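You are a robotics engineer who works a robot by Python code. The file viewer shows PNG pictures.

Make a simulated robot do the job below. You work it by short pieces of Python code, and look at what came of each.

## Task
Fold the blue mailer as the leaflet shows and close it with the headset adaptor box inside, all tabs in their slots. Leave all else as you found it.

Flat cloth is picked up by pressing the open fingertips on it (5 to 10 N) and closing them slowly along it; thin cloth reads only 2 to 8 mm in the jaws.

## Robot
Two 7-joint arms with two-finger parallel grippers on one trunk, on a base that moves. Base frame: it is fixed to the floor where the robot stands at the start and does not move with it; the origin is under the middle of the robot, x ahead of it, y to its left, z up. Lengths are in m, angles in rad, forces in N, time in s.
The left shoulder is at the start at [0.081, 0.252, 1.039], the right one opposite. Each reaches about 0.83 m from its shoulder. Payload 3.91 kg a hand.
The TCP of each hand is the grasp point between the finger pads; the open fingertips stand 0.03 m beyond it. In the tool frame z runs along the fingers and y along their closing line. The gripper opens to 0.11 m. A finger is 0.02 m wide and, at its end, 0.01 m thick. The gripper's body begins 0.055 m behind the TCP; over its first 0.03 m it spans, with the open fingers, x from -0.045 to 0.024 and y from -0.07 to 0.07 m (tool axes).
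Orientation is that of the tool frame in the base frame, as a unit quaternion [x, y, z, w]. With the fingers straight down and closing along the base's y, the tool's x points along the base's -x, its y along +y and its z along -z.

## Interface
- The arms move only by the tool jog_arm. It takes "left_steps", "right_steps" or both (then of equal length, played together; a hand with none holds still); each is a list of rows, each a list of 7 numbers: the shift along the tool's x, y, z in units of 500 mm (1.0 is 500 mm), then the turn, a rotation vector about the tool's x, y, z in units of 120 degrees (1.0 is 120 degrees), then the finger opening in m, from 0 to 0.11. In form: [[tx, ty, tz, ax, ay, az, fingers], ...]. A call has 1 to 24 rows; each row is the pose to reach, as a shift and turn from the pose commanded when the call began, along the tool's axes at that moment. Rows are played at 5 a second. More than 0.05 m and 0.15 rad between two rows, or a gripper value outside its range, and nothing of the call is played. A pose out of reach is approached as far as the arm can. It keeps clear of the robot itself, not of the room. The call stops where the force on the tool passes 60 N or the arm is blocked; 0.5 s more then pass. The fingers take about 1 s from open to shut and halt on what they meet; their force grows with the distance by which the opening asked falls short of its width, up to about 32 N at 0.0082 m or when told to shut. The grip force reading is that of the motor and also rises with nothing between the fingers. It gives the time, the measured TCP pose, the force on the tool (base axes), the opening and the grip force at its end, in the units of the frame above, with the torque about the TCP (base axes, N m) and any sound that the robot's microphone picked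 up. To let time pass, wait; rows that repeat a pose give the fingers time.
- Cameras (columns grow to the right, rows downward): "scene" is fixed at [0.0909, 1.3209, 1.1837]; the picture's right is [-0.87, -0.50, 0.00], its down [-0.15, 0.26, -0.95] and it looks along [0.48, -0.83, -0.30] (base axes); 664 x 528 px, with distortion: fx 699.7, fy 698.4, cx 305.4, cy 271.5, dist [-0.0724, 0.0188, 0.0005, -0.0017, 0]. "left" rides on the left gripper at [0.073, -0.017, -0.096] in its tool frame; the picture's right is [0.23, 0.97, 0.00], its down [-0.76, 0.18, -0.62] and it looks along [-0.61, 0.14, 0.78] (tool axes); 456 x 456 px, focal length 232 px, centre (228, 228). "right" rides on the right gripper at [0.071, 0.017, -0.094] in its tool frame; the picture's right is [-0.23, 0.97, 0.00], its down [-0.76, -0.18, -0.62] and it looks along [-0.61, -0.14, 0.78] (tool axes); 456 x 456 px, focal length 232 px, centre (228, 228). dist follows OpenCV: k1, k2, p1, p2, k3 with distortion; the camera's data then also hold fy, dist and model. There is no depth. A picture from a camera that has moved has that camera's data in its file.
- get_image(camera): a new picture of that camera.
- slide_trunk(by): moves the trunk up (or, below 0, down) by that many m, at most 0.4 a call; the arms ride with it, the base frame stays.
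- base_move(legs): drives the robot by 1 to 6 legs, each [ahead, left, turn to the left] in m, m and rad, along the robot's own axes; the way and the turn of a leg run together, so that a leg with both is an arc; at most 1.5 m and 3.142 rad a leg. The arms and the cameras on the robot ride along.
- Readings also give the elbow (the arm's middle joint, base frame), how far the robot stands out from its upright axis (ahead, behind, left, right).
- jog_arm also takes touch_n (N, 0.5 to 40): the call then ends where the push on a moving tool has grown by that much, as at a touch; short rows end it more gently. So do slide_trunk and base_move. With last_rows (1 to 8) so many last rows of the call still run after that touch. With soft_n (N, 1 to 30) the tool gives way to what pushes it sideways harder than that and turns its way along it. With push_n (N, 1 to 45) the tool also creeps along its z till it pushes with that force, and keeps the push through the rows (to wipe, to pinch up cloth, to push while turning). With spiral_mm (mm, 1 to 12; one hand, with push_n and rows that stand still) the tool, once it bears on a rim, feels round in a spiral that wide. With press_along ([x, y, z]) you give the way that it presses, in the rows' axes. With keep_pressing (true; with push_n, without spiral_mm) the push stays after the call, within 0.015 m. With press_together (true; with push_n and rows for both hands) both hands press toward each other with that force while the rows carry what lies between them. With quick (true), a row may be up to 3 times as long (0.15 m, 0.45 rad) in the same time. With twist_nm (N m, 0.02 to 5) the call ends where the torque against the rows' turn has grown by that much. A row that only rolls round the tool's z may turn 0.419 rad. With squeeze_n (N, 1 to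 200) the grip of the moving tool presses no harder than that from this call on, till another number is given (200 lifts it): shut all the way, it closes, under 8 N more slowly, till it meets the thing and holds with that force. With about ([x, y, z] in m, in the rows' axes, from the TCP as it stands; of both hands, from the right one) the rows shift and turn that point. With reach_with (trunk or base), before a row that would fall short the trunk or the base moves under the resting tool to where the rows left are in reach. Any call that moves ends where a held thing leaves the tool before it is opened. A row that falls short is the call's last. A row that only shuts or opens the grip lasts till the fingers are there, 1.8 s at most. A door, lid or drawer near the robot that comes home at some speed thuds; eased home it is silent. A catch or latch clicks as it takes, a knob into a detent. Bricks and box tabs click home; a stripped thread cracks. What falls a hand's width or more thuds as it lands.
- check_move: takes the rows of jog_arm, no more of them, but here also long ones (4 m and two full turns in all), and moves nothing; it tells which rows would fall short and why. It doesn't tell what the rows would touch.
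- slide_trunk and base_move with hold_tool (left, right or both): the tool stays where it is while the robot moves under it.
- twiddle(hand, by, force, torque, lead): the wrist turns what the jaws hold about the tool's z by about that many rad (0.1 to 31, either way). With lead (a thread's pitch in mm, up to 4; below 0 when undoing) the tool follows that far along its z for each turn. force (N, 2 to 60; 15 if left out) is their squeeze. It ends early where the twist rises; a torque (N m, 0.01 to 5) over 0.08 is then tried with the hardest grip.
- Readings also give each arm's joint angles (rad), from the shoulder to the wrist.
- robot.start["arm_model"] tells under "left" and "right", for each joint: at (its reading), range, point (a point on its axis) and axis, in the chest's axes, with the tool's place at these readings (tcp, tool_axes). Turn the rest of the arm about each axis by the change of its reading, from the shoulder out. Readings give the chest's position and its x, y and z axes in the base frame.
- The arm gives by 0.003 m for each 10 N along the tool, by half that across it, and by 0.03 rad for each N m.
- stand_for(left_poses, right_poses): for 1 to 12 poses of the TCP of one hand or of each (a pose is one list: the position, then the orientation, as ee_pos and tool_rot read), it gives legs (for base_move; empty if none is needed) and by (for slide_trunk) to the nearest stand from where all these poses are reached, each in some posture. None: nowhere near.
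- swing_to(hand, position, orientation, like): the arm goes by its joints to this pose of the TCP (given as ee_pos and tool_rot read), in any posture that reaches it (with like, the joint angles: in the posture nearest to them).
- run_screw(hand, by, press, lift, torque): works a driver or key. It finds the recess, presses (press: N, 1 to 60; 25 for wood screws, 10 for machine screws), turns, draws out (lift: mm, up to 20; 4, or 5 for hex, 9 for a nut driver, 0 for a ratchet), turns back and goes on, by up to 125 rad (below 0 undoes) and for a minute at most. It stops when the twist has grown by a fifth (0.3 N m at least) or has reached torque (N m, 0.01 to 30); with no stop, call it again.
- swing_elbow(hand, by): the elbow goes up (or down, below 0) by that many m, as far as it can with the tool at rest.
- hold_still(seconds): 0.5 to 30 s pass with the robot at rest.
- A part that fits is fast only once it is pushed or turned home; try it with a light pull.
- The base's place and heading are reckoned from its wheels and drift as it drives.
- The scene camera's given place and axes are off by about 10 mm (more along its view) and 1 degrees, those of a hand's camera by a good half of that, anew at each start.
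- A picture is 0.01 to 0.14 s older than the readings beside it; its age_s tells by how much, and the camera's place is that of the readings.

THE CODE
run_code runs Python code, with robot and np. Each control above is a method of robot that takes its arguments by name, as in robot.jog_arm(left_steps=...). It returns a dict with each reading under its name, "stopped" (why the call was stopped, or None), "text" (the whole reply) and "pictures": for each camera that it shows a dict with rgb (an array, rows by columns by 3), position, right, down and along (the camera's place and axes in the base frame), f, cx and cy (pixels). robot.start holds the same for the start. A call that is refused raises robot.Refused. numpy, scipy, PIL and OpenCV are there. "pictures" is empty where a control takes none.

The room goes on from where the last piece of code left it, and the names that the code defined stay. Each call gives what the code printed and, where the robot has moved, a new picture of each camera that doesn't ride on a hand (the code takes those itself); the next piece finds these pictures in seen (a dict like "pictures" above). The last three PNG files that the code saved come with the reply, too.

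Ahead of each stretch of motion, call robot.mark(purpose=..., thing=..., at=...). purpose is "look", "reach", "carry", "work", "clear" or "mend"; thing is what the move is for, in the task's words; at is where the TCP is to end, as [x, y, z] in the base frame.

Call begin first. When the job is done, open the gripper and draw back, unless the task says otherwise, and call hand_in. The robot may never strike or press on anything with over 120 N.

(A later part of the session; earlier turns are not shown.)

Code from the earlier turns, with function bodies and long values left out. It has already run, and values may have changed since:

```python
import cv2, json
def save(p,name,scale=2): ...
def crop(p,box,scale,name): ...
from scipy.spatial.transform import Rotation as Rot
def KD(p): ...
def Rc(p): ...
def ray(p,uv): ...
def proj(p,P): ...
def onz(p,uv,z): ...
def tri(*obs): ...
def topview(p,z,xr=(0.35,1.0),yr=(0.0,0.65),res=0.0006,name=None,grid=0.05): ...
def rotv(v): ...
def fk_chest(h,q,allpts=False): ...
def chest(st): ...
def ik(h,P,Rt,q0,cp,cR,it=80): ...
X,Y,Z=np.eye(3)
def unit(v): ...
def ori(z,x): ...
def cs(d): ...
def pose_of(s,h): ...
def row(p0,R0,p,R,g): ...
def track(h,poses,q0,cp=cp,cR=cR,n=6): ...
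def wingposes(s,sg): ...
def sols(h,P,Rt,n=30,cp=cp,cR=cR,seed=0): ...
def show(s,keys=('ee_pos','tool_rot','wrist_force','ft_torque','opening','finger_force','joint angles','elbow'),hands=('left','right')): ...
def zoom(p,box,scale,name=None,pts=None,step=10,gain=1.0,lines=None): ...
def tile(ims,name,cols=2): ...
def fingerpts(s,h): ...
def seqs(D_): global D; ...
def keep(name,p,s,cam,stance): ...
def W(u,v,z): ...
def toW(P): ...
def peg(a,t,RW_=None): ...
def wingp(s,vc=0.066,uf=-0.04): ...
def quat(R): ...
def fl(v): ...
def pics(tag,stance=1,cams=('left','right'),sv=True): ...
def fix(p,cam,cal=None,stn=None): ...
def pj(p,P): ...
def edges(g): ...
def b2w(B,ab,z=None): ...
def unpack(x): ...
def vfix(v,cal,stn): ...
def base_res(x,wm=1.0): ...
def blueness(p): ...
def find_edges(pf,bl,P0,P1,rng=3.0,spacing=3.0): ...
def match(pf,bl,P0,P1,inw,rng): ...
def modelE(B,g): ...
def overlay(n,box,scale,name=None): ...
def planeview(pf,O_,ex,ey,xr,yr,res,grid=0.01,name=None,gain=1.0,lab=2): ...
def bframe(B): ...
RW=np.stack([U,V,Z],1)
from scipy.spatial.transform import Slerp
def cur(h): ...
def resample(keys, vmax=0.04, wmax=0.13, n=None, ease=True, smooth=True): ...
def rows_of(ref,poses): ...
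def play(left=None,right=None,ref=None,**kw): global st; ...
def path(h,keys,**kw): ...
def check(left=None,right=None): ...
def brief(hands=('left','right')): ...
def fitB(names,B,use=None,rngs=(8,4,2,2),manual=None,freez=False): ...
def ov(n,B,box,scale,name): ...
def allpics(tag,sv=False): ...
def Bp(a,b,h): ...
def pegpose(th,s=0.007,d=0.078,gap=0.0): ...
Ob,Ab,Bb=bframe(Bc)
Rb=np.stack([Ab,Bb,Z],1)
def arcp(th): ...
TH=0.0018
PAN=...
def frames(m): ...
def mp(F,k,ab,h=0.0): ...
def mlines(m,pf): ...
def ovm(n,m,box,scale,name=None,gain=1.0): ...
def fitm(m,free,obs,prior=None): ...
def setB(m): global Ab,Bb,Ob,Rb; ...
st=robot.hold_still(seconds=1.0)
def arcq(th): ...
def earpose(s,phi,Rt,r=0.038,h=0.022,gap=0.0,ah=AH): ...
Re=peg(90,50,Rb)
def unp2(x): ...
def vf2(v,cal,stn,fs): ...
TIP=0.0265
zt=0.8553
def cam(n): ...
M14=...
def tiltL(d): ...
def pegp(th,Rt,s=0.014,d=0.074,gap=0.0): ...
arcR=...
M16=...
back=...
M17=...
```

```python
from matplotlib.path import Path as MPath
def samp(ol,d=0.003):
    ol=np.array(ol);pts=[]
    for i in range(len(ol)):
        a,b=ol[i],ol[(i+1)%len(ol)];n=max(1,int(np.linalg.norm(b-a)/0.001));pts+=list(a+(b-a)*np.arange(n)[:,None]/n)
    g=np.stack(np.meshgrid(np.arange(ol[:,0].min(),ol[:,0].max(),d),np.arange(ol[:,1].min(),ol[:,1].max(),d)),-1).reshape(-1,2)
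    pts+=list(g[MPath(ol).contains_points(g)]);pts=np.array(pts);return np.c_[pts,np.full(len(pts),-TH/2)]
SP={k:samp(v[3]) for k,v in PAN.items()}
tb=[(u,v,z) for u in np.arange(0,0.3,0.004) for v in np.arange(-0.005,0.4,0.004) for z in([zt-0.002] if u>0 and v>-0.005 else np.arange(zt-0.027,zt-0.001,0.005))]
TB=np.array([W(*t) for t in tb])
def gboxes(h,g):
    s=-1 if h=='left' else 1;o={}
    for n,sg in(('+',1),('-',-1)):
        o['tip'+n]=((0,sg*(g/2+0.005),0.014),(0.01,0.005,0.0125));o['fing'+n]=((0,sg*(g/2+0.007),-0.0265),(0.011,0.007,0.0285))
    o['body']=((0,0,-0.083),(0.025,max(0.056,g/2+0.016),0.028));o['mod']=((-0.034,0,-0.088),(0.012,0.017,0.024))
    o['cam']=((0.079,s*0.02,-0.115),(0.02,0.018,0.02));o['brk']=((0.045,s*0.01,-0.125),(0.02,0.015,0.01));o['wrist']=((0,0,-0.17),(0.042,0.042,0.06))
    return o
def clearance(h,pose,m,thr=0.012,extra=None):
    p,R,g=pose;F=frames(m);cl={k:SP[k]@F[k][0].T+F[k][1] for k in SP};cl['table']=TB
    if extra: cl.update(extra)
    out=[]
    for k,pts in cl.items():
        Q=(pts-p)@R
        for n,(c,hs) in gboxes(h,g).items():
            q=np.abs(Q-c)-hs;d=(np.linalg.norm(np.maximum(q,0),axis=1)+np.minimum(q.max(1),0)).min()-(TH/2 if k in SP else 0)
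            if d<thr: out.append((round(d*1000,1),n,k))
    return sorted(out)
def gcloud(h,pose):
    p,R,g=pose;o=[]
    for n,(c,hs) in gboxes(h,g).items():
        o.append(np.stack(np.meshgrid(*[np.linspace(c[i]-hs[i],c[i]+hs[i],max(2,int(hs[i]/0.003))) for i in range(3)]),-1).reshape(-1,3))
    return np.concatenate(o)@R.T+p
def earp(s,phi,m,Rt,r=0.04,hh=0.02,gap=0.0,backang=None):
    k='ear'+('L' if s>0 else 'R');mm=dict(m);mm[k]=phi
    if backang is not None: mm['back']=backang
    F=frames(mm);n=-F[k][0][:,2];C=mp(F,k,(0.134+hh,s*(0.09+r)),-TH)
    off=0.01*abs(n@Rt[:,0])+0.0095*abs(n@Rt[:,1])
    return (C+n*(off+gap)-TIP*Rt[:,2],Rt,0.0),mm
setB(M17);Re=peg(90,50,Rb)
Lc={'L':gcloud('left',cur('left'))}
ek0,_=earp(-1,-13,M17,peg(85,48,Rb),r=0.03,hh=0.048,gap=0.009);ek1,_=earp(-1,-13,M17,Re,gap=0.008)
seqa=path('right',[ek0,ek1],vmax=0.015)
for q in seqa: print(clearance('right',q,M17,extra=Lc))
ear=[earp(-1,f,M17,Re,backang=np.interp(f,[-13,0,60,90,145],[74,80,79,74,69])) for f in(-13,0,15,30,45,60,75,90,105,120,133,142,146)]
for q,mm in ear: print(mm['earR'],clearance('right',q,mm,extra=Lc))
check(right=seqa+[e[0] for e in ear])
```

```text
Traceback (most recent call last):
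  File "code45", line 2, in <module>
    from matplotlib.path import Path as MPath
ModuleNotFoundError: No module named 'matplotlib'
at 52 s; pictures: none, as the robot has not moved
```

```python
def samp(ol,d=0.003):
    ol=np.array(ol);pts=[]
    for i in range(len(ol)):
        a,b=ol[i],ol[(i+1)%len(ol)];n=max(1,int(np.linalg.norm(b-a)/0.001));pts+=list(a+(b-a)*np.arange(n)[:,None]/n)
    g=np.stack(np.meshgrid(np.arange(ol[:,0].min(),ol[:,0].max(),d),np.arange(ol[:,1].min(),ol[:,1].max(),d)),-1).reshape(-1,2)
    c=(ol*1000).astype(np.float32)
    pts+=[q for q in g if cv2.pointPolygonTest(c,(float(q[0]*1000),float(q[1]*1000)),False)>0];pts=np.array(pts);return np.c_[pts,np.full(len(pts),-TH/2)]
SP={k:samp(v[3]) for k,v in PAN.items()}
tb=[(u,v,z) for u in np.arange(0,0.3,0.004) for v in np.arange(-0.005,0.4,0.004) for z in([zt-0.002] if u>0 and v>-0.005 else np.arange(zt-0.027,zt-0.001,0.005))]
TB=np.array([W(*t) for t in tb])
def gboxes(h,g):
    s=-1 if h=='left' else 1;o={}
    for n,sg in(('+',1),('-',-1)):
        o['tip'+n]=((0,sg*(g/2+0.005),0.014),(0.01,0.005,0.0125));o['fing'+n]=((0,sg*(g/2+0.007),-0.0265),(0.011,0.007,0.0285))
    o['body']=((0,0,-0.083),(0.025,max(0.056,g/2+0.016),0.028));o['mod']=((-0.034,0,-0.088),(0.012,0.017,0.024))
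    o['cam']=((0.079,s*0.02,-0.115),(0.02,0.018,0.02));o['brk']=((0.045,s*0.01,-0.125),(0.02,0.015,0.01));o['wrist']=((0,0,-0.17),(0.042,0.042,0.06))
    return o
def clearance(h,pose,m,thr=0.012,extra=None):
    p,R,g=pose;F=frames(m);cl={k:SP[k]@F[k][0].T+F[k][1] for k in SP};cl['table']=TB
    if extra: cl.update(extra)
    out=[]
    for k,pts in cl.items():
        Q=(pts-p)@R
        for n,(c,hs) in gboxes(h,g).items():
            q=np.abs(Q-c)-hs;d=(np.linalg.norm(np.maximum(q,0),axis=1)+np.minimum(q.max(1),0)).min()-(TH/2 if k in SP else 0)
            if d<thr: out.append((round(float(d)*1000,1),n,k))
    return ' '.join('%s/%s:%.1f'%(n,k,d) for d,n,k in sorted(out))
def gcloud(h,pose):
    p,R,g=pose;o=[]
    for n,(c,hs) in gboxes(h,g).items():
        o.append(np.stack(np.meshgrid(*[np.linspace(c[i]-hs[i],c[i]+hs[i],max(2,int(hs[i]/0.003))) for i in range(3)]),-1).reshape(-1,3))
    return np.concatenate(o)@R.T+p
def earp(s,phi,m,Rt,r=0.04,hh=0.02,gap=0.0,backang=None):
    k='ear'+('L' if s>0 else 'R');mm=dict(m);mm[k]=phi
    if backang is not None: mm['back']=backang
    F=frames(mm);n=-F[k][0][:,2];C=mp(F,k,(0.134+hh,s*(0.09+r)),-TH)
    off=0.01*abs(n@Rt[:,0])+0.0095*abs(n@Rt[:,1])
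    return (C+n*(off+gap)-TIP*Rt[:,2],Rt,0.0),mm
setB(M17);Re=peg(90,50,Rb)
Lc={'L':gcloud('left',cur('left'))}
ek0,_=earp(-1,-13,M17,peg(85,48,Rb),r=0.03,hh=0.048,gap=0.011);ek1,_=earp(-1,-13,M17,Re,gap=0.011)
seqa=path('right',[ek0,ek1],vmax=0.015)
for q in seqa: print(clearance('right',q,M17,extra=Lc))
ear=[earp(-1,f,M17,Re,backang=np.interp(f,[-13,0,60,90,145],[74,80,79,74,69])) for f in(-13,0,15,30,45,60,75,90,105,120,133,142,146)]
for q,mm in ear: print(mm['earR'],clearance('right',q,mm,extra=Lc))
check(right=seqa+[e[0] for e in ear])
```

```text
fing+/lid:8.0

tip+/earR:9.6
tip+/earR:6.8 fing+/earR:11.0
tip+/earR:4.6 fing+/earR:6.8
fing+/earR:-0.7 tip+/earR:2.7
fing+/earR:-1.8 tip+/earR:2.5
-13 tip+/earR:-5.7 fing+/earR:-0.5 fing-/earR:1.4 tip-/earR:1.4
0 tip+/earR:-2.6 fing+/earR:0.6 tip-/earR:7.2 fing-/earR:8.2 tip+/wallR:11.4
15 tip+/earR:-0.2 fing+/earR:2.9 tip-/earR:9.1
30 tip+/earR:0.2 fing+/earR:7.0 tip-/earR:8.1
45 tip+/earR:0.5 tip-/earR:6.6 fing+/earR:11.0
60 tip+/earR:0.7 tip-/earR:4.7
75 tip+/earR:0.9 tip-/earR:2.6
90 tip-/earR:0.0 tip+/earR:0.1
105 tip-/earR:0.1 tip+/earR:2.5
120 tip-/earR:0.5 tip+/earR:4.5
133 tip-/earR:-0.1 tip+/earR:6.3
142 tip-/earR:0.3 tip+/earR:7.1
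146 tip-/earR:-0.1 tip+/earR:7.4 fing-/earR:11.6
every row is in reach
at 52 s; pictures: scene
```

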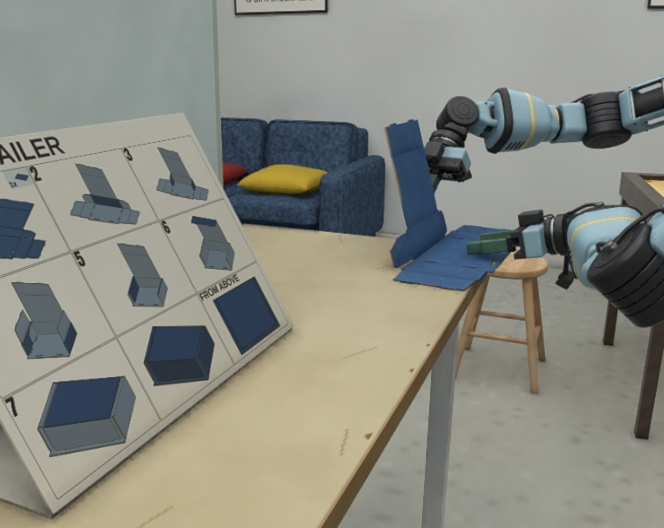

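```python
ek0,_=earp(-1,-13,M17,peg(85,48,Rb),r=0.03,hh=0.048,gap=0.014);ek1,_=earp(-1,-13,M17,Re,gap=0.018)
seqa=path('right',[ek0,ek1],vmax=0.015)
print([clearance('right',q,M17,thr=0.005) for q in seqa])
ear=[earp(-1,f,M17,Re,gap=np.interp(f,[-13,0,15],[0.008,0.003,0]),backang=np.interp(f,[-13,0,60,90,145],[74,80,79,74,69])) for f in(-13,0,15,30,45,60,75,90,105,120,133,142,146)]
robot.mark(purpose='reach',thing='blue mailer (right ear)',at=fl(ek1[0]))
play(right=seqa);brief(['right']);allpics('18')
robot.mark(purpose='work',thing='blue mailer (right ear)',at=fl(ear[-1][0][0]))
if np.linalg.norm(st['right_wrist_force'])<1.8:
    play(right=[e[0] for e in ear]+[ear[-1][0]]*2);brief()
allpics('19');save(R18,'a.png');save(R19,'r.png');zoom(S19,(360,100,600,330),5,'s.png');
```

```text
['', '', '', '', '', 'fing+/earR:4.3', 'fing+/earR:4.7']
t 53.6 stopped None {}
  right W [ 0.1329 -0.1004  0.8805] z [ 0.064   0.7627 -0.6436] F(W) [-0.6423 -0.3279 -0.4   ] T [0.01, 0.0, 0.0] open 0.0001 grip 24.1 q [ 1.36  0.48 -0.97  0.96  1.83 -1.22 -1.34]
t 56.6 stopped None {'left_mean force': [-0.09, 0.19, 20.53], 'right_mean force': [0.35, -0.77, 0.57]}
  left W [0.0021 0.0303 0.8699] z [ 0.9567 -0.1604 -0.2429] F(W) [ 0.1871 -0.1225 20.3   ] T [0.24, -0.54, 0.04] open 0.0599 grip 0.0 q [ 1.04  0.24 -1.49  1.75 -0.62 -1.33  1.5 ]
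  right W [ 0.076  -0.0335  0.901 ] z [ 0.0565  0.7624 -0.6446] F(W) [-0.081  -0.6953  0.2   ] T [0.01, 0.01, 0.01] open 0.0001 grip 24.4 q [ 1.31  0.56 -1.05  1.37  1.75 -1.07 -1.03]
at 57 s; pictures: scene, a.png, r.png, s.png
```

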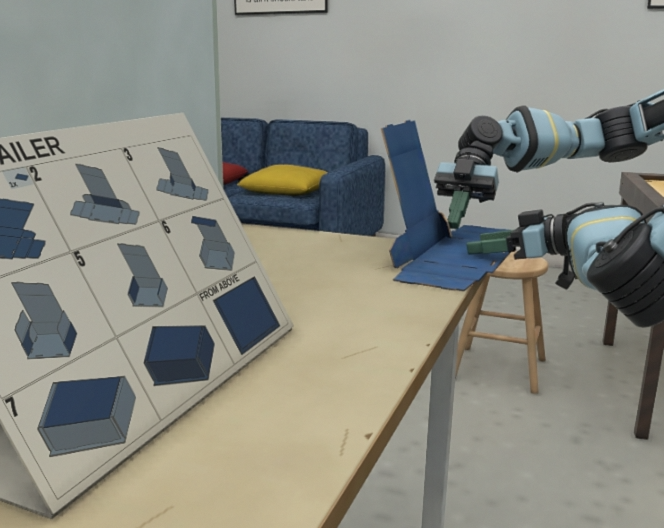

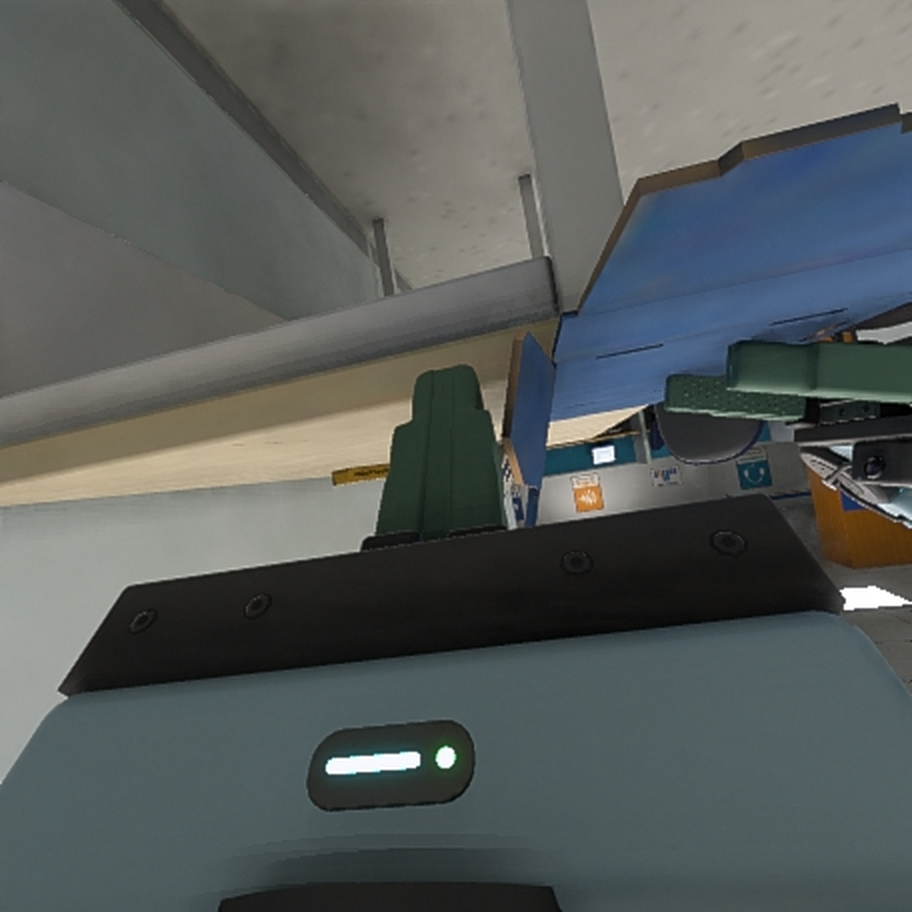

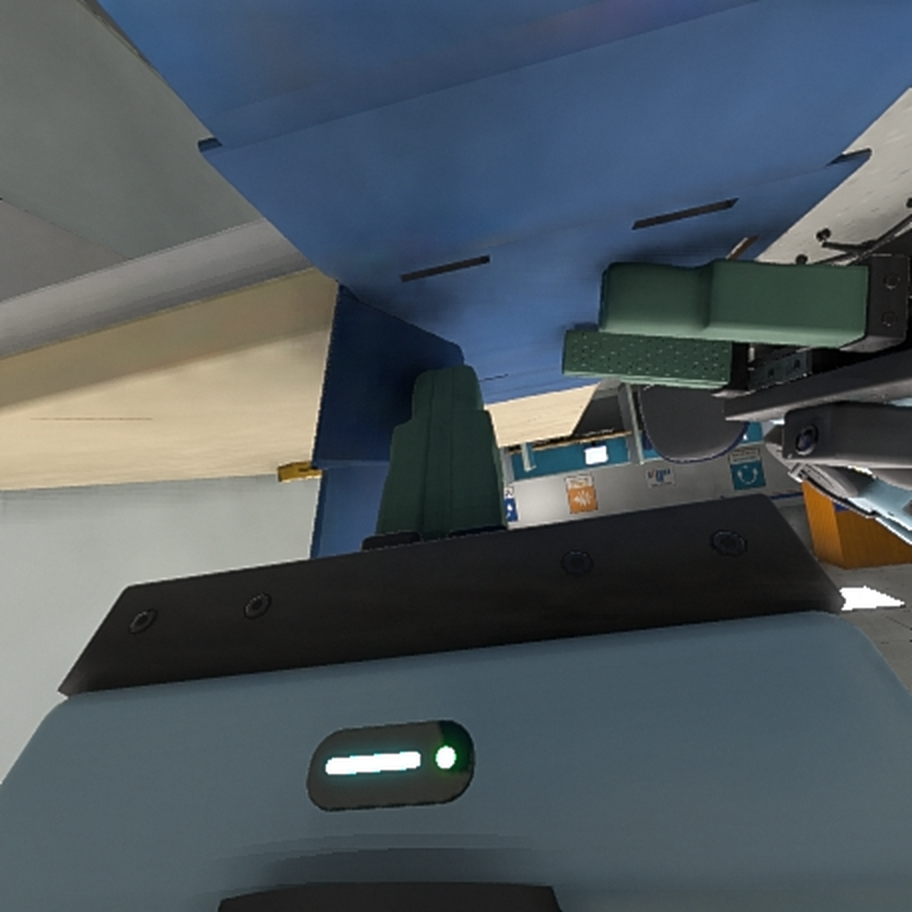

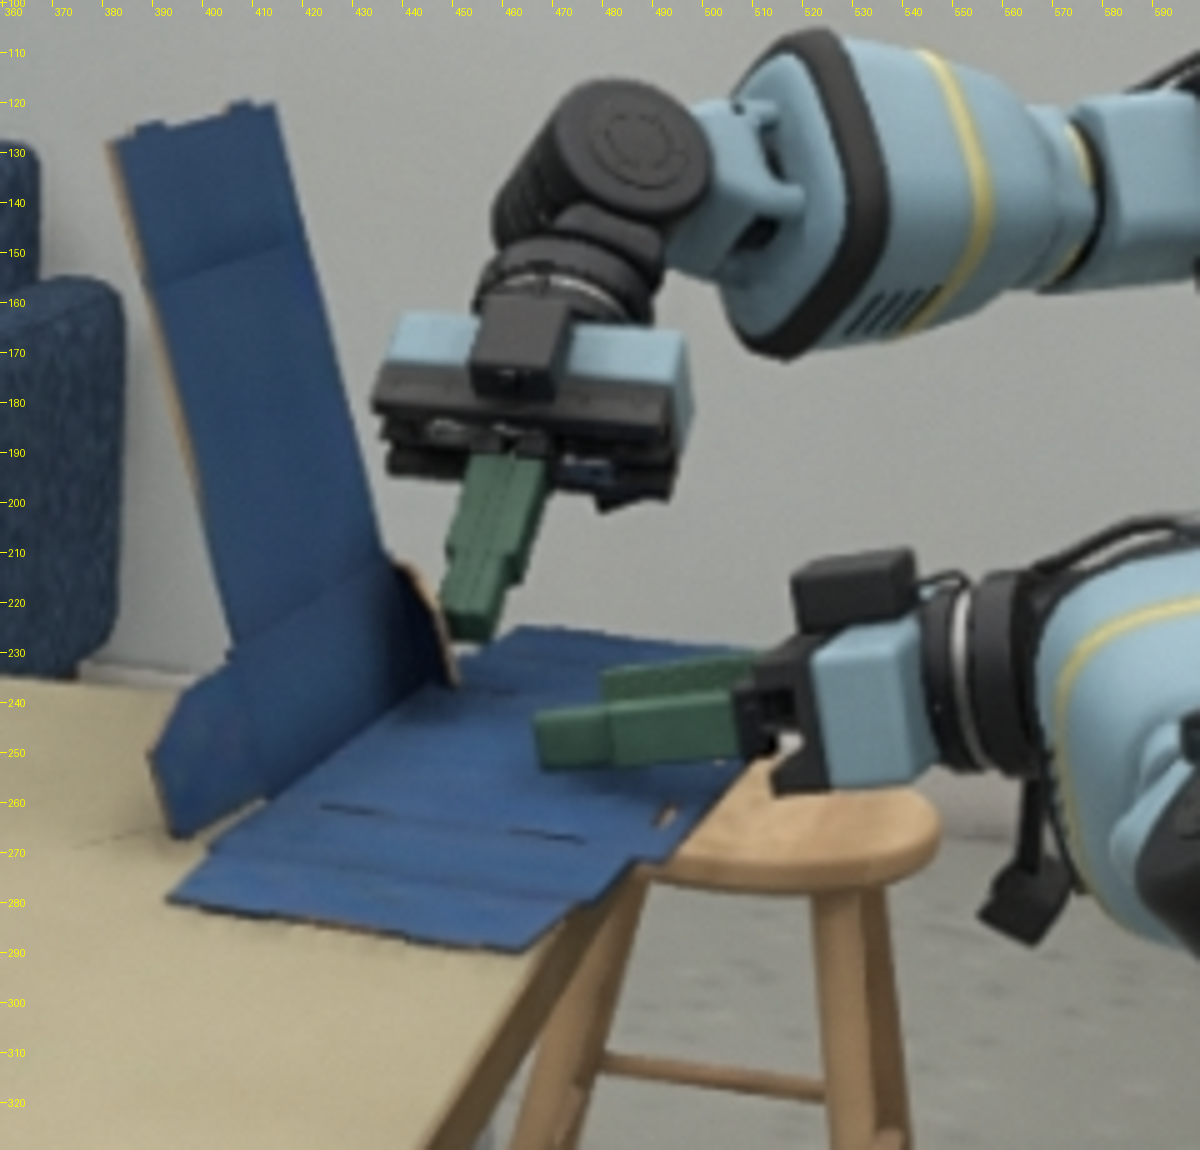

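```python
e2=[earp(-1,f,M17,Re,backang=71.5)[0] for f in(151,156,159)]
robot.mark(purpose='work',thing='blue mailer (right ear)',at=fl(e2[-1][0]))
play(right=e2+[e2[-1]]*2);brief(['right']);allpics('20');save(R20,'a.png')
e3=[earp(-1,f,M17,Re,backang=74)[0] for f in(152,140,124,108,92,78,66,58)]
robot.mark(purpose='clear',thing='blue mailer (right ear)',at=fl(e3[-1][0]))
play(right=e3);brief(['right']);allpics('21');save(R21,'r.png');zoom(S21,(360,100,600,330),5,'s.png');
```

```text
t 57.7 stopped None {'left_mean force': [0.4, -0.15, 20.69], 'right_mean force': [-1.11, 0.18, -0.35]}
  right W [ 0.0864 -0.0286  0.8986] z [ 0.0635  0.7648 -0.6411] F(W) [-1.1389 -0.27   -0.5   ] T [-0.01, 0.03, 0.02] open 0.0001 grip 24.3 q [ 1.31  0.53 -1.05  1.32  1.75 -1.06 -1.04]
t 59.7 stopped None {}
  right W [ 0.0723 -0.0916  0.8988] z [ 0.0631  0.7669 -0.6387] F(W) [-0.053   0.4089 -0.2   ] T [0.03, -0.01, -0.01] open 0.0001 grip 23.8 q [ 1.26  0.66 -0.98  1.38  1.81 -1.12 -1.13]
at 60 s; pictures: scene, a.png, r.png, s.png
```

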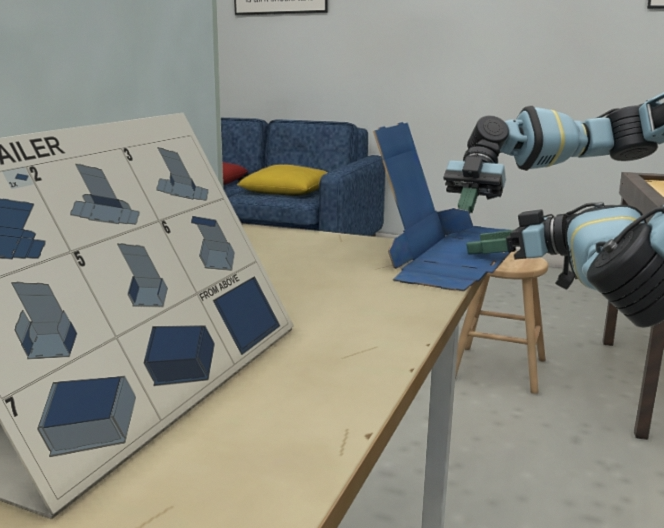

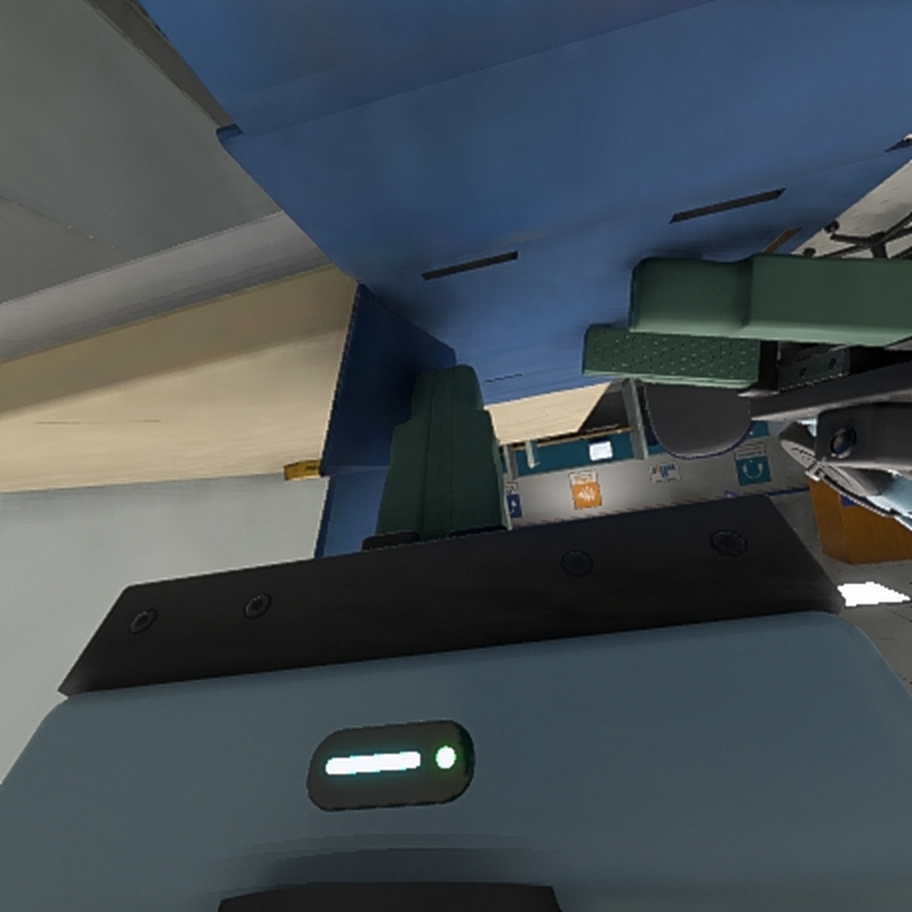

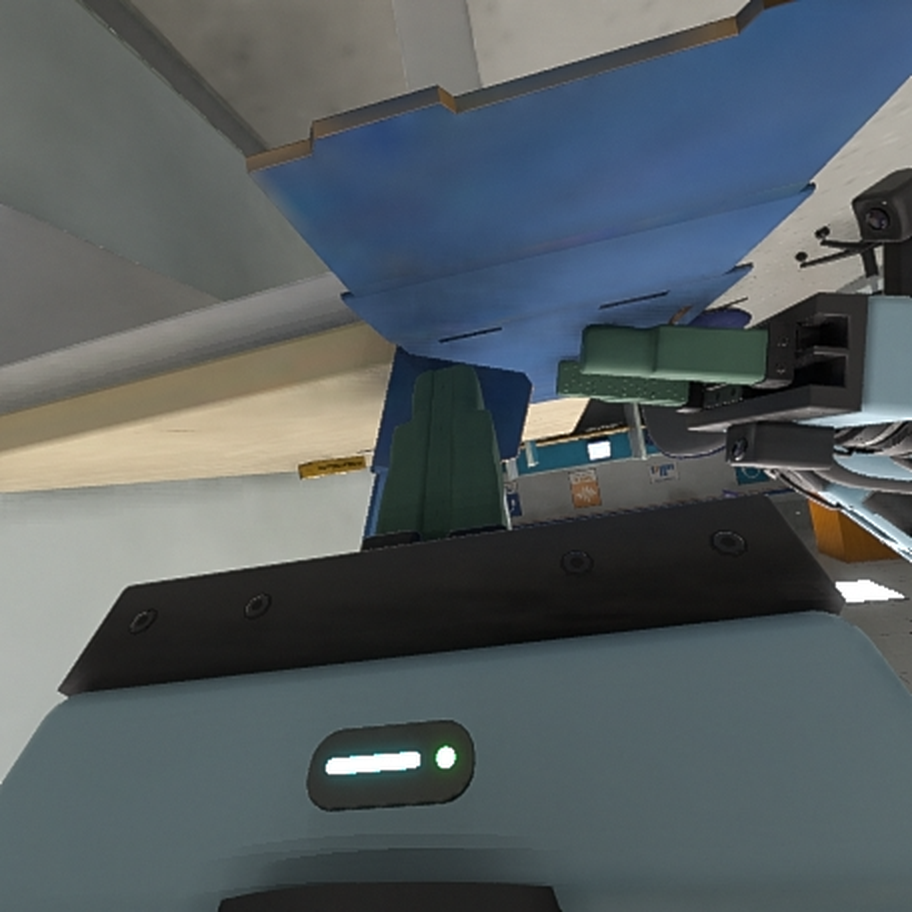

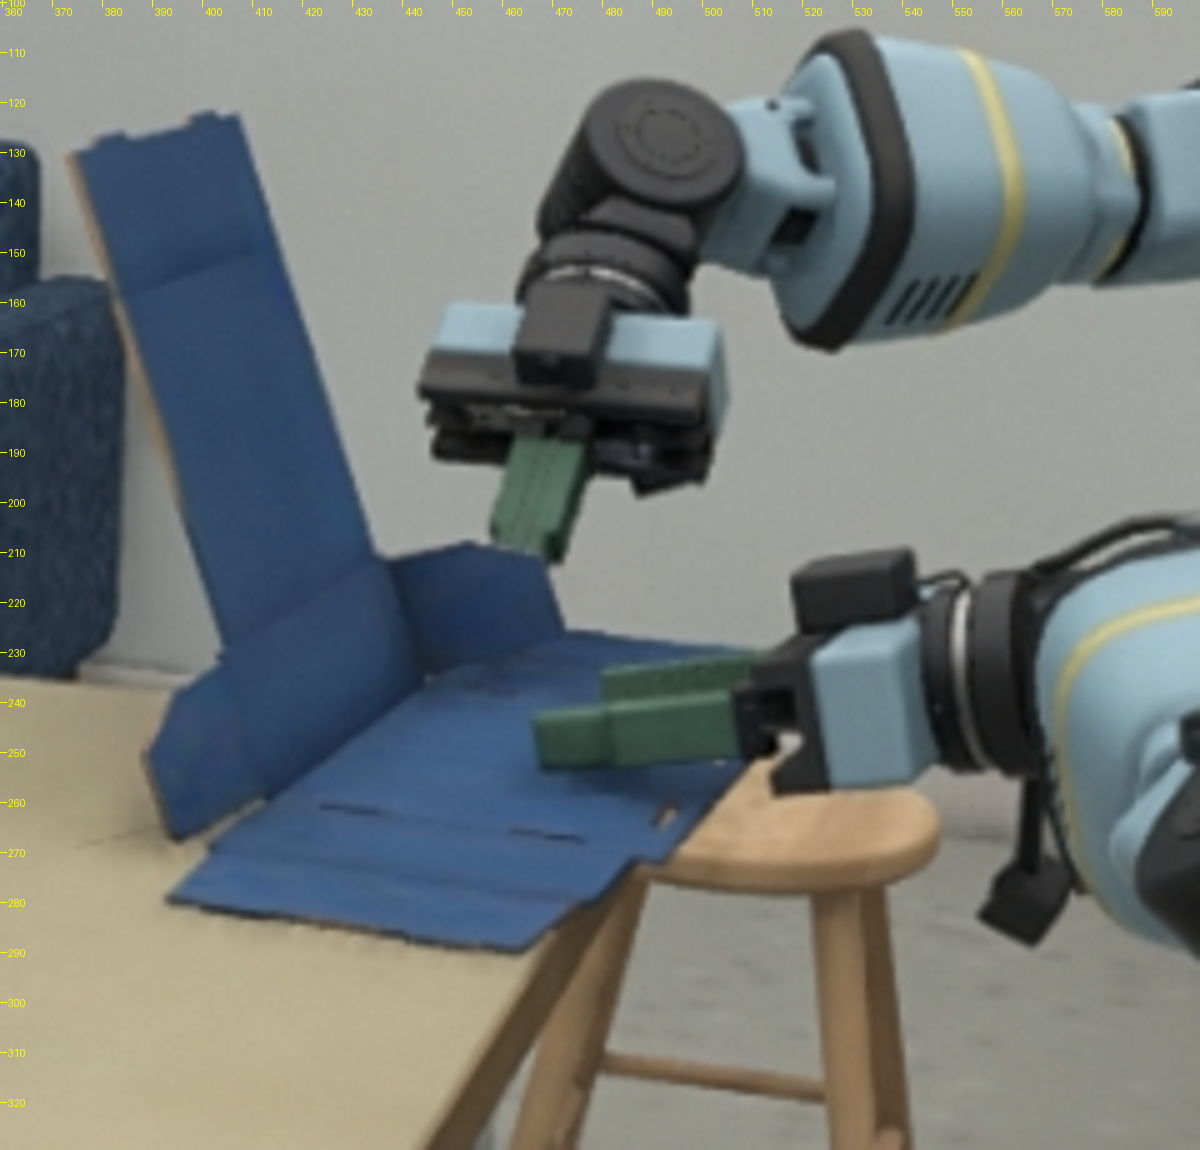

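```python
M21=fitm(dict(M17,back=70,earR=75),['u','v','yaw','back','lid','earR','earL'],[('R21','base',(0,-0.094),(376,133.5)),('R21','flapR',(0.1274,-0.2034),(124,86)),('R21','earR',(0.168,-0.1468),(262,219)),('R21','earR',(0.139,-0.1468),(266,190)),('S21','front',(0.3575,0.0817),(375,130.5)),('S21','front',(0.3575,-0.0817),(407,122.5)),('S21','earL',(0.168,0.1468),(389,251)),('S21','earR',(0.168,-0.1468),(467,211)),('S21','earR',(0.182,-0.1235),(454,208)),('S21','lid',(0.187,0.0817),(404,229.5)),('S21','flapL',(0.1274,0.2034),(393,279)),('S21','flapL',(0.0168,0.2034),(464,289.5))])
ovm('S21',M21,(360,100,600,330),5,'s.png');ovm('R21',M21,(100,0,456,290),3.5,'a.png');
```

```text
{'u': -0.0274, 'v': 0.0563, 'yaw': -0.0722, 'back': 71.2, 'lid': -2.2, 'earR': 90.0, 'earL': -14.3} res [-1.7  2.   0.3 -1.  -1.4  5.6  0.5 -1.8  0.2  1.1  0.4  1.  -0.  -0.3 -0.1  2.2 -0.9  0.8  2.7 -0.3  0.5  0.1  0.5  0.2]
at 60 s; pictures: s.png, a.png
```

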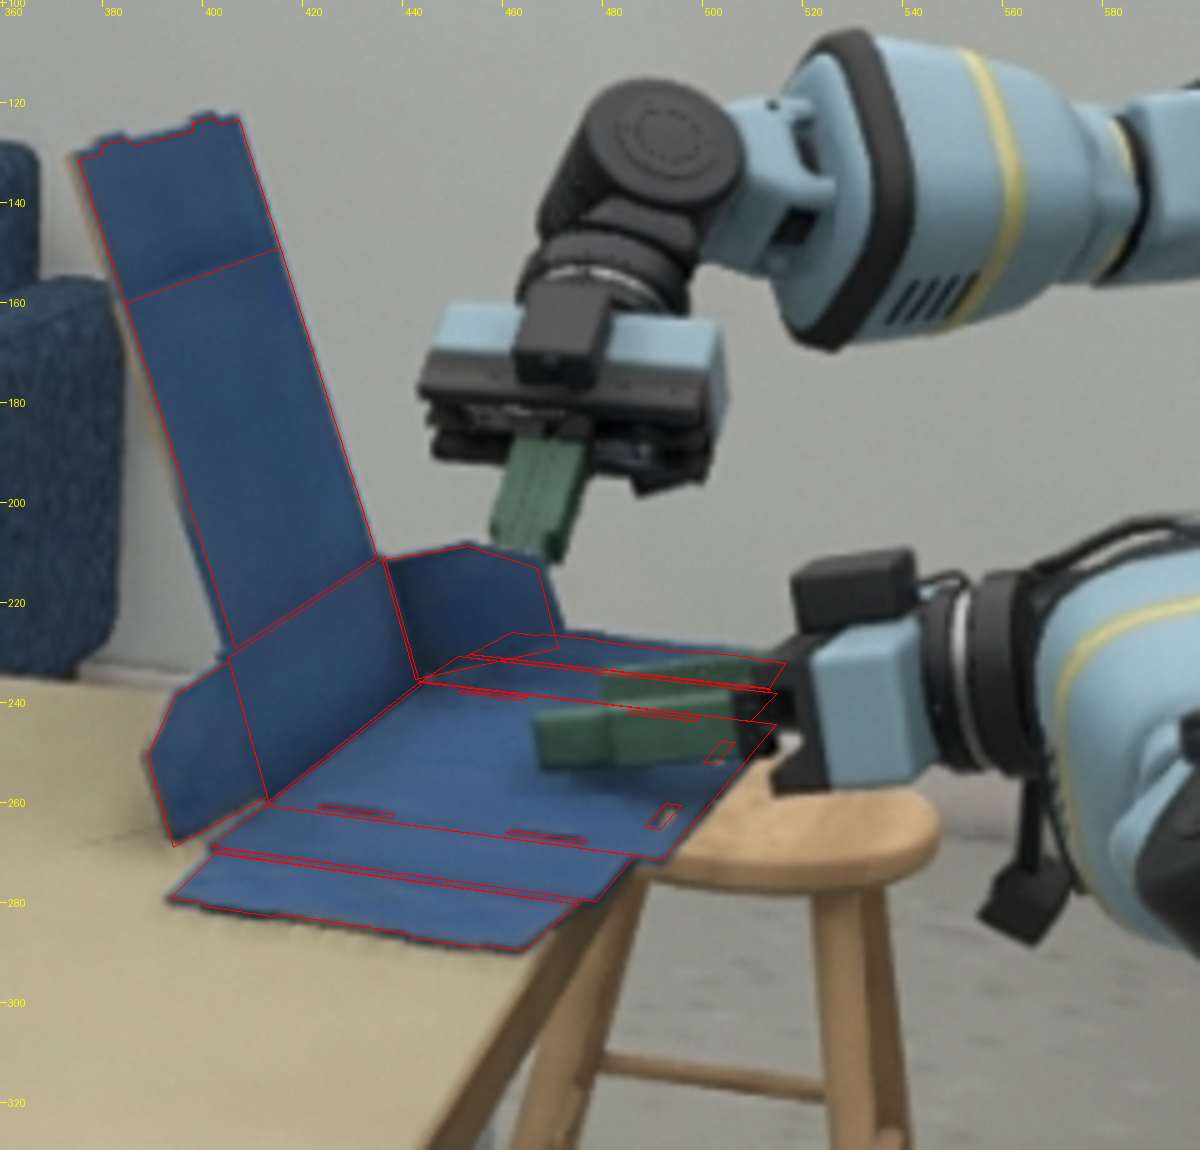

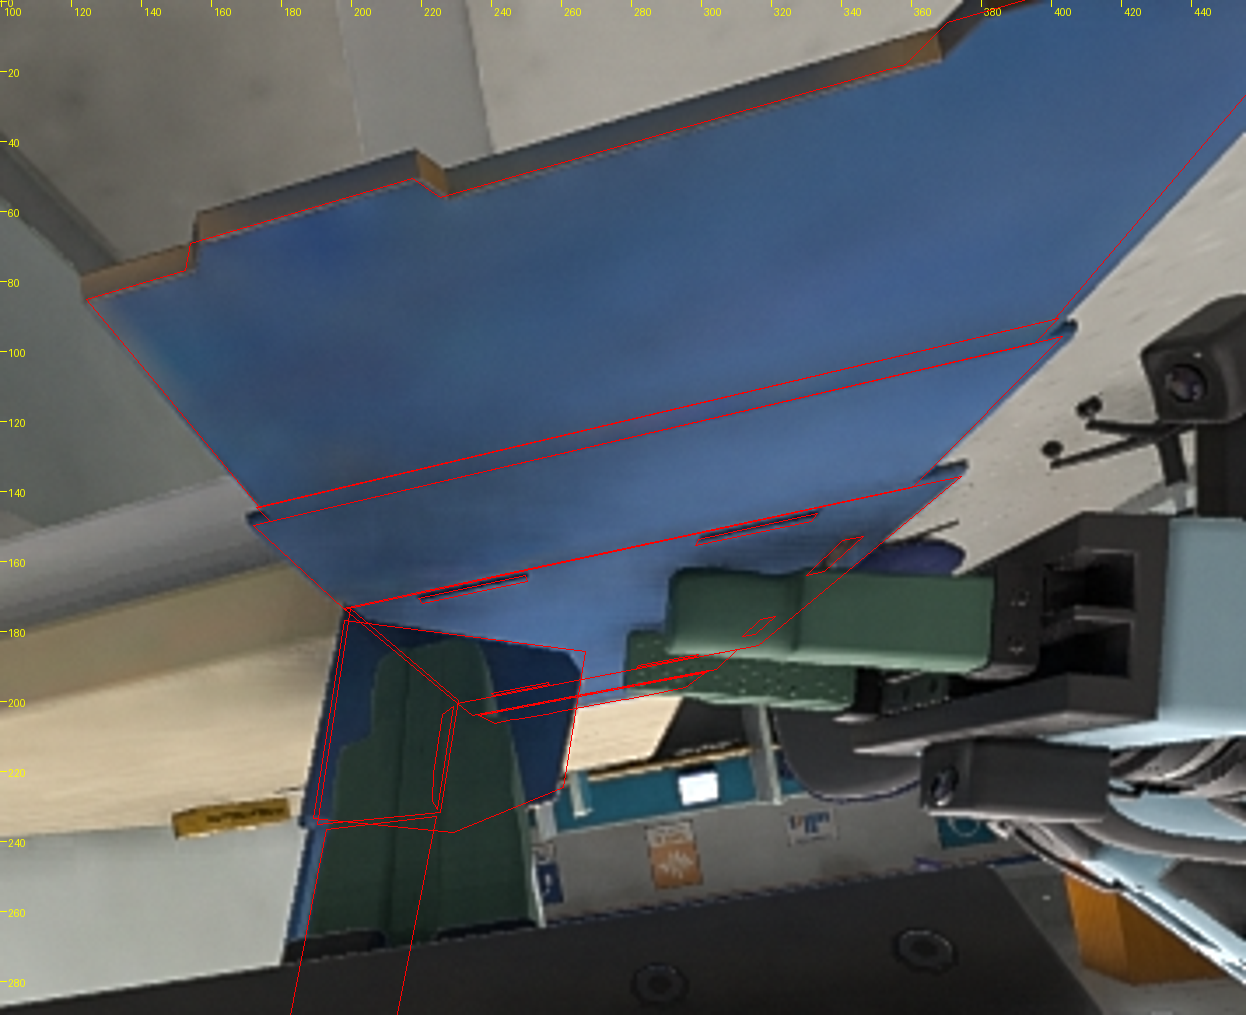

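```python
Mc=dict(M21,u=-0.0277,v=0.0568,yaw=-0.076,back=70.5,lid=-1,earR=80);setB(Mc)
def wing2d(al,h1,h2):
    # y outward from wall hinge, z up from card mid-plane
    d=lambda a:np.array(cs(a));p1=0.0535*d(al);p2=p1+0.006*d(al+h1);return p1,p2,d(al),d(al+h1+h2)
def wpt(s,a,yz): return Bp(a,s*(0.093+yz[0]),yz[1]-TH/2)
def wori(s,rho): c,s_=cs(rho);return ori(Ab,-(s*c*Bb+s_*Z))
def pinch(s,al,be,tipa,g,r=0.033):
    p1,p2,dw,df=wing2d(al,be/2,be/2);return (wpt(s,tipa-TIP,p2+r*df),wori(s,al+be),g)
def wm(m,s,al,be): n='L' if s>0 else 'R';return dict(m,**{'wall'+n:al,'spine'+n:be/2,'flap'+n:be/2})
pre=pinch(-1,-1.7,0,-0.012,0.026);grab=pinch(-1,-1.7,0,0.052,0.026)
p,R,g=cur('right')
sl=Slerp([0,1],Rot.from_matrix([R,pre[1]]))
keys=[(Bp(0.075,-0.165,0.085),sl(0.1).as_matrix(),0.0),(Bp(0.01,-0.21,0.09),sl(0.5).as_matrix(),0.01),(Bp(-0.05,-0.205,0.03),sl(0.9).as_matrix(),0.026),pre]
seq=path('right',keys,vmax=0.03,wmax=0.135)
Lc={'L':gcloud('left',cur('left'))}
for q in seq+[grab]: print(RW.T@q[1][:,2],clearance('right',q,Mc,thr=0.03,extra=Lc))
check(right=seq+[grab])
cp,cR=chest(st)
track('right',[(str(i),q[0],q[1]) for i,q in enumerate(seq[3::4]+[grab])],st['right_joint angles'],cp,cR,n=4);
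```

```text
[ 0.0831  0.789  -0.6087] tip+/earR:18.3 tip-/earR:20.3
[ 0.1268  0.8273 -0.5473] 
[ 0.176   0.8575 -0.4835] 
[ 0.2317  0.8792 -0.4162] 
[ 0.2909  0.8906 -0.3495] 
[ 0.3528  0.8915 -0.2842] 
[ 0.4164  0.8818 -0.2213] 
[ 0.4808  0.8617 -0.1618] 
[ 0.5451  0.8315 -0.1066] 
[ 0.6083  0.7917 -0.0565] 
[ 0.6694  0.7428 -0.0121] 
[0.7276 0.6855 0.0257] 
[0.7819 0.6208 0.0565] 
[0.8317 0.5495 0.0798] 
[0.876  0.4728 0.0953] 
[0.9143 0.3917 0.1026] 
[0.9461 0.3075 0.1018] 
[0.9707 0.2215 0.0928] 
[0.988  0.1349 0.0758] 
[0.9975 0.0489 0.051 ] 
[ 0.9992 -0.0351  0.0188] 
[ 0.9971 -0.0759  0.    ] tip+/flapR:29.0 tip-/flapR:29.0
[ 0.9971 -0.0759  0.    ] fing+/flapR:12.1 fing-/flapR:12.1 tip+/flapR:12.1 tip-/flapR:12.1 cam/L:15.9 fing+/spineR:24.7 fing-/spineR:24.7 tip+/spineR:25.5 tip-/spineR:25.5 fing+/wallR:30.0 fing-/wallR:30.0
right hand would fall short: row 21, 22, 23 (row 21: the arm would meet the robot's body; short by 0.014 m and 0.087 rad; another posture of the arm reaches the last pose; with reach_with the robot looks for a place from which the rows are in reach)
0        [ 0.87  0.8  -0.58  1.72  1.85 -0.99 -0.85] err 0.000 elbow [ 0.15 -0.33  0.99]
1        [ 0.42  0.66 -0.14  1.91  1.81 -0.84 -0.65] err 0.000 elbow [ 0.05 -0.32  0.93]
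2        [ 0.14  0.39  0.05  2.08  1.66 -0.66 -0.4 ] err 0.000 elbow [-0.04 -0.25  0.88]
3        [-0.09  0.2  -0.    2.19  1.62 -0.3  -0.29] err 0.000 elbow [-0.13 -0.2   0.88]
4        [-0.19 -0.13 -0.04  2.14  1.82 -0.1  -0.47] err 0.000 elbow [-0.17 -0.09  0.89]
5        [ 0.11  0.12 -0.32  1.91  1.75  0.41 -0.13] err 0.000 elbow [-0.07 -0.16  0.86]
at 60 s; pictures: scene
```

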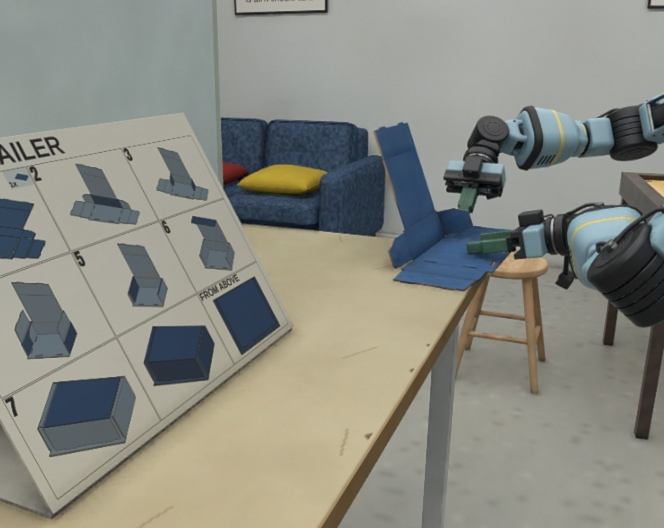

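```python
import re
def chk(left=None,right=None):
    a={}
    for h,s in(('left',left),('right',right)):
        if s is not None:
            idx=np.unique(np.round(np.linspace(0,len(s)-1,min(24,len(s)))).astype(int));a[h+'_steps']=rows_of(cur(h),[s[i] for i in idx])
    try: return robot.check_move(**a)['text']
    except robot.Refused as e: return 'REFUSED '+str(e)
base=seq[::2]
for name,d in(('right 5cm',-0.05*Bb),('right 10cm',-0.1*Bb),('up 10',0.1*Z),('down 10',-0.1*Z),('ahead 5',0.05*Ab)):
    print(name,chk(right=[(q[0]+d*min(1,i/6),q[1],q[2]) for i,q in enumerate(base)]+[(grab[0]+d,grab[1],grab[2])]))
flip=lambda q:(q[0],q[1]@rotv(Z*np.pi),q[2])
pre2=flip(pre);sl=Slerp([0,1],Rot.from_matrix([R,pre2[1]]))
keys2=[(Bp(0.075,-0.165,0.085),sl(0.1).as_matrix(),0.0),(Bp(0.01,-0.21,0.09),sl(0.5).as_matrix(),0.01),(Bp(-0.05,-0.205,0.03),sl(0.9).as_matrix(),0.026),pre2]
seq2=path('right',keys2,vmax=0.03,wmax=0.135)
print('flip',chk(right=seq2[::2]+[flip(grab)]))
fold=[flip(pinch(-1,a,b,0.052,0.026)) for a,b in((20,0),(45,0),(70,0),(90,0),(90,30),(90,60),(90,90),(90,120),(90,150),(90,180))]
print('flip+fold',chk(right=seq2[::2]+[flip(grab)]+fold))
track('right',[(str(i),q[0],q[1]) for i,q in enumerate(seq2[3::4]+[flip(grab)]+fold)],st['right_joint angles'],cp,cR,n=4);
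```

```text
right 5cm every row is in reach
right 10cm every row is in reach
up 10 every row is in reach
down 10 right hand would fall short: row 11, 12 (row 11: the arm would meet the robot's body; short by 0.017 m and 0.122 rad; another posture of the arm reaches the last pose; with reach_with the robot looks for a place from which the rows are in reach)
ahead 5 every row is in reach
flip every row is in reach
flip+fold right hand would fall short: row 14, 15, 16, 17, 18, 19 (row 14: the arm would meet the other arm; short by 0.002 m and 0.07 rad; another posture of the arm reaches the last pose; with reach_with the robot looks for a place from which the rows are in reach)
0        [ 1.14  0.96 -0.91  1.92  1.43 -0.91 -0.78] err 0.000 elbow [ 0.17 -0.36  1.05]
1        [ 0.89  1.13 -0.88  2.32  0.53 -0.84 -0.25] err 0.000 elbow [ 0.11 -0.4   1.06]
2        [ 0.46  0.95 -0.88  2.43 -0.52 -1.07 -0.05] err 0.000 elbow [ 0.05 -0.37  0.98]
3        [ 0.27  0.61 -0.88  2.04 -1.32 -1.04  0.12] err 0.000 elbow [-0.01 -0.29  0.9 ]
4        [ 0.37  0.53 -0.79  1.91 -1.23 -0.91  0.08] err 0.000 elbow [ 0.02 -0.27  0.89]
5        [ 0.4   0.54 -0.79  2.02 -1.13 -0.95 -0.42] err 0.000 elbow [ 0.03 -0.27  0.9 ]
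6        [ 0.45  0.51 -0.82  2.1  -1.05 -1.02 -1.  ] err 0.000 elbow [ 0.04 -0.26  0.89]
7        [ 0.52  0.43 -0.88  2.11 -1.02 -1.09 -1.53] err 0.000 elbow [ 0.06 -0.23  0.88]
8        [ 0.6   0.37 -0.97  2.07 -1.02 -1.17 -1.89] err 0.000 elbow [ 0.08 -0.21  0.88]
9        [ 0.76  0.4  -1.17  2.02 -0.98 -1.33 -2.31] err 0.000 elbow [ 0.13 -0.21  0.9 ]
10       [ 1.03  0.42 -1.48  1.96 -0.87 -1.55 -2.65] err 0.000 elbow [ 0.19 -0.21  0.94]
11       [ 1.37  0.36 -1.9   1.91 -0.64 -1.79 -2.87] err 0.000 elbow [ 0.26 -0.18  1.01]
12       [ 1.72  0.12 -2.37  1.86 -0.2  -1.97 -2.92] err 0.000 elbow [ 0.3  -0.11  1.1 ]
13       [ 1.88 -0.11 -2.55  1.85  0.14 -1.98 -2.98] err 0.065 elbow [ 0.3  -0.03  1.15]
14       [ 2.05 -0.38 -2.55  1.92  0.51 -1.87 -2.98] err 0.204 elbow [0.27 0.05 1.2 ]
at 60 s; pictures: scene
```

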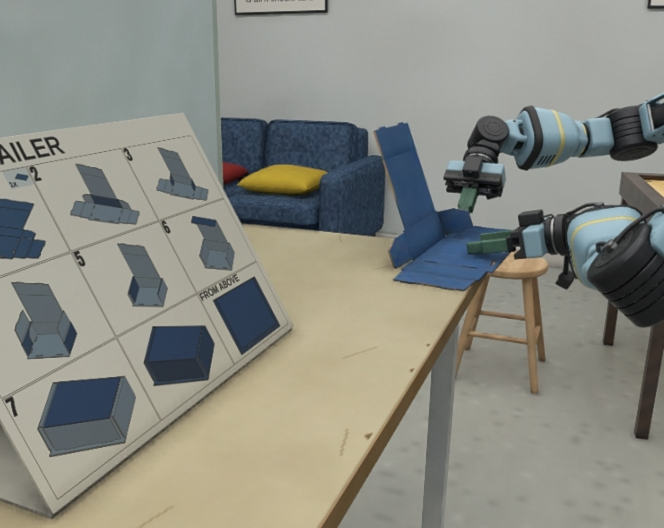

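```python
def wori(s,rho): c,s_=cs(rho);return ori(Ab,(s*c*Bb+s_*Z))
pre=pinch(-1,-1.7,0,-0.005,0.026);grab=pinch(-1,-1.7,0,0.052,0.026)
p,R,g=cur('right');sl=Slerp([0,1],Rot.from_matrix([R,pre[1]]))
keys=[(Bp(0.07,-0.17,0.075),sl(0.1).as_matrix(),0.0),(Bp(0.005,-0.205,0.075),sl(0.5).as_matrix(),0.01),(Bp(-0.045,-0.195,0.022),sl(0.9).as_matrix(),0.026),pre]
seq=path('right',keys,vmax=0.03,wmax=0.135)
for q in seq: print(clearance('right',q,Mc,thr=0.02,extra=Lc),end=' | ')
t_=chk(right=seq+[grab]);print(t_)
if t_.startswith('every'):
    robot.mark(purpose='reach',thing='blue mailer (right flap)',at=fl(grab[0]))
    play(right=seq);brief();allpics('22',sv=True)
```

```text
|  |  |  |  |  |  |  |  |  |  |  |  |  |  |  | every row is in reach
t 63.3 stopped None {}
  left W [0.0021 0.0304 0.8699] z [ 0.9562 -0.1632 -0.2429] F(W) [-0.5911  0.975  20.7   ] T [0.22, -0.59, -0.02] open 0.0599 grip 0.1 q [ 1.04  0.24 -1.48  1.76 -0.62 -1.33  1.5 ]
  right W [-0.0716 -0.1285  0.8522] z [ 0.9973 -0.073   0.0036] F(W) [-0.783   0.1919 -0.8   ] T [0.01, 0.06, 0.0] open 0.0261 grip 0.1 q [ 0.45  0.7  -1.09  2.03 -1.24 -1.19  0.17]
at 63 s; pictures: scene, l.png, r.png
```

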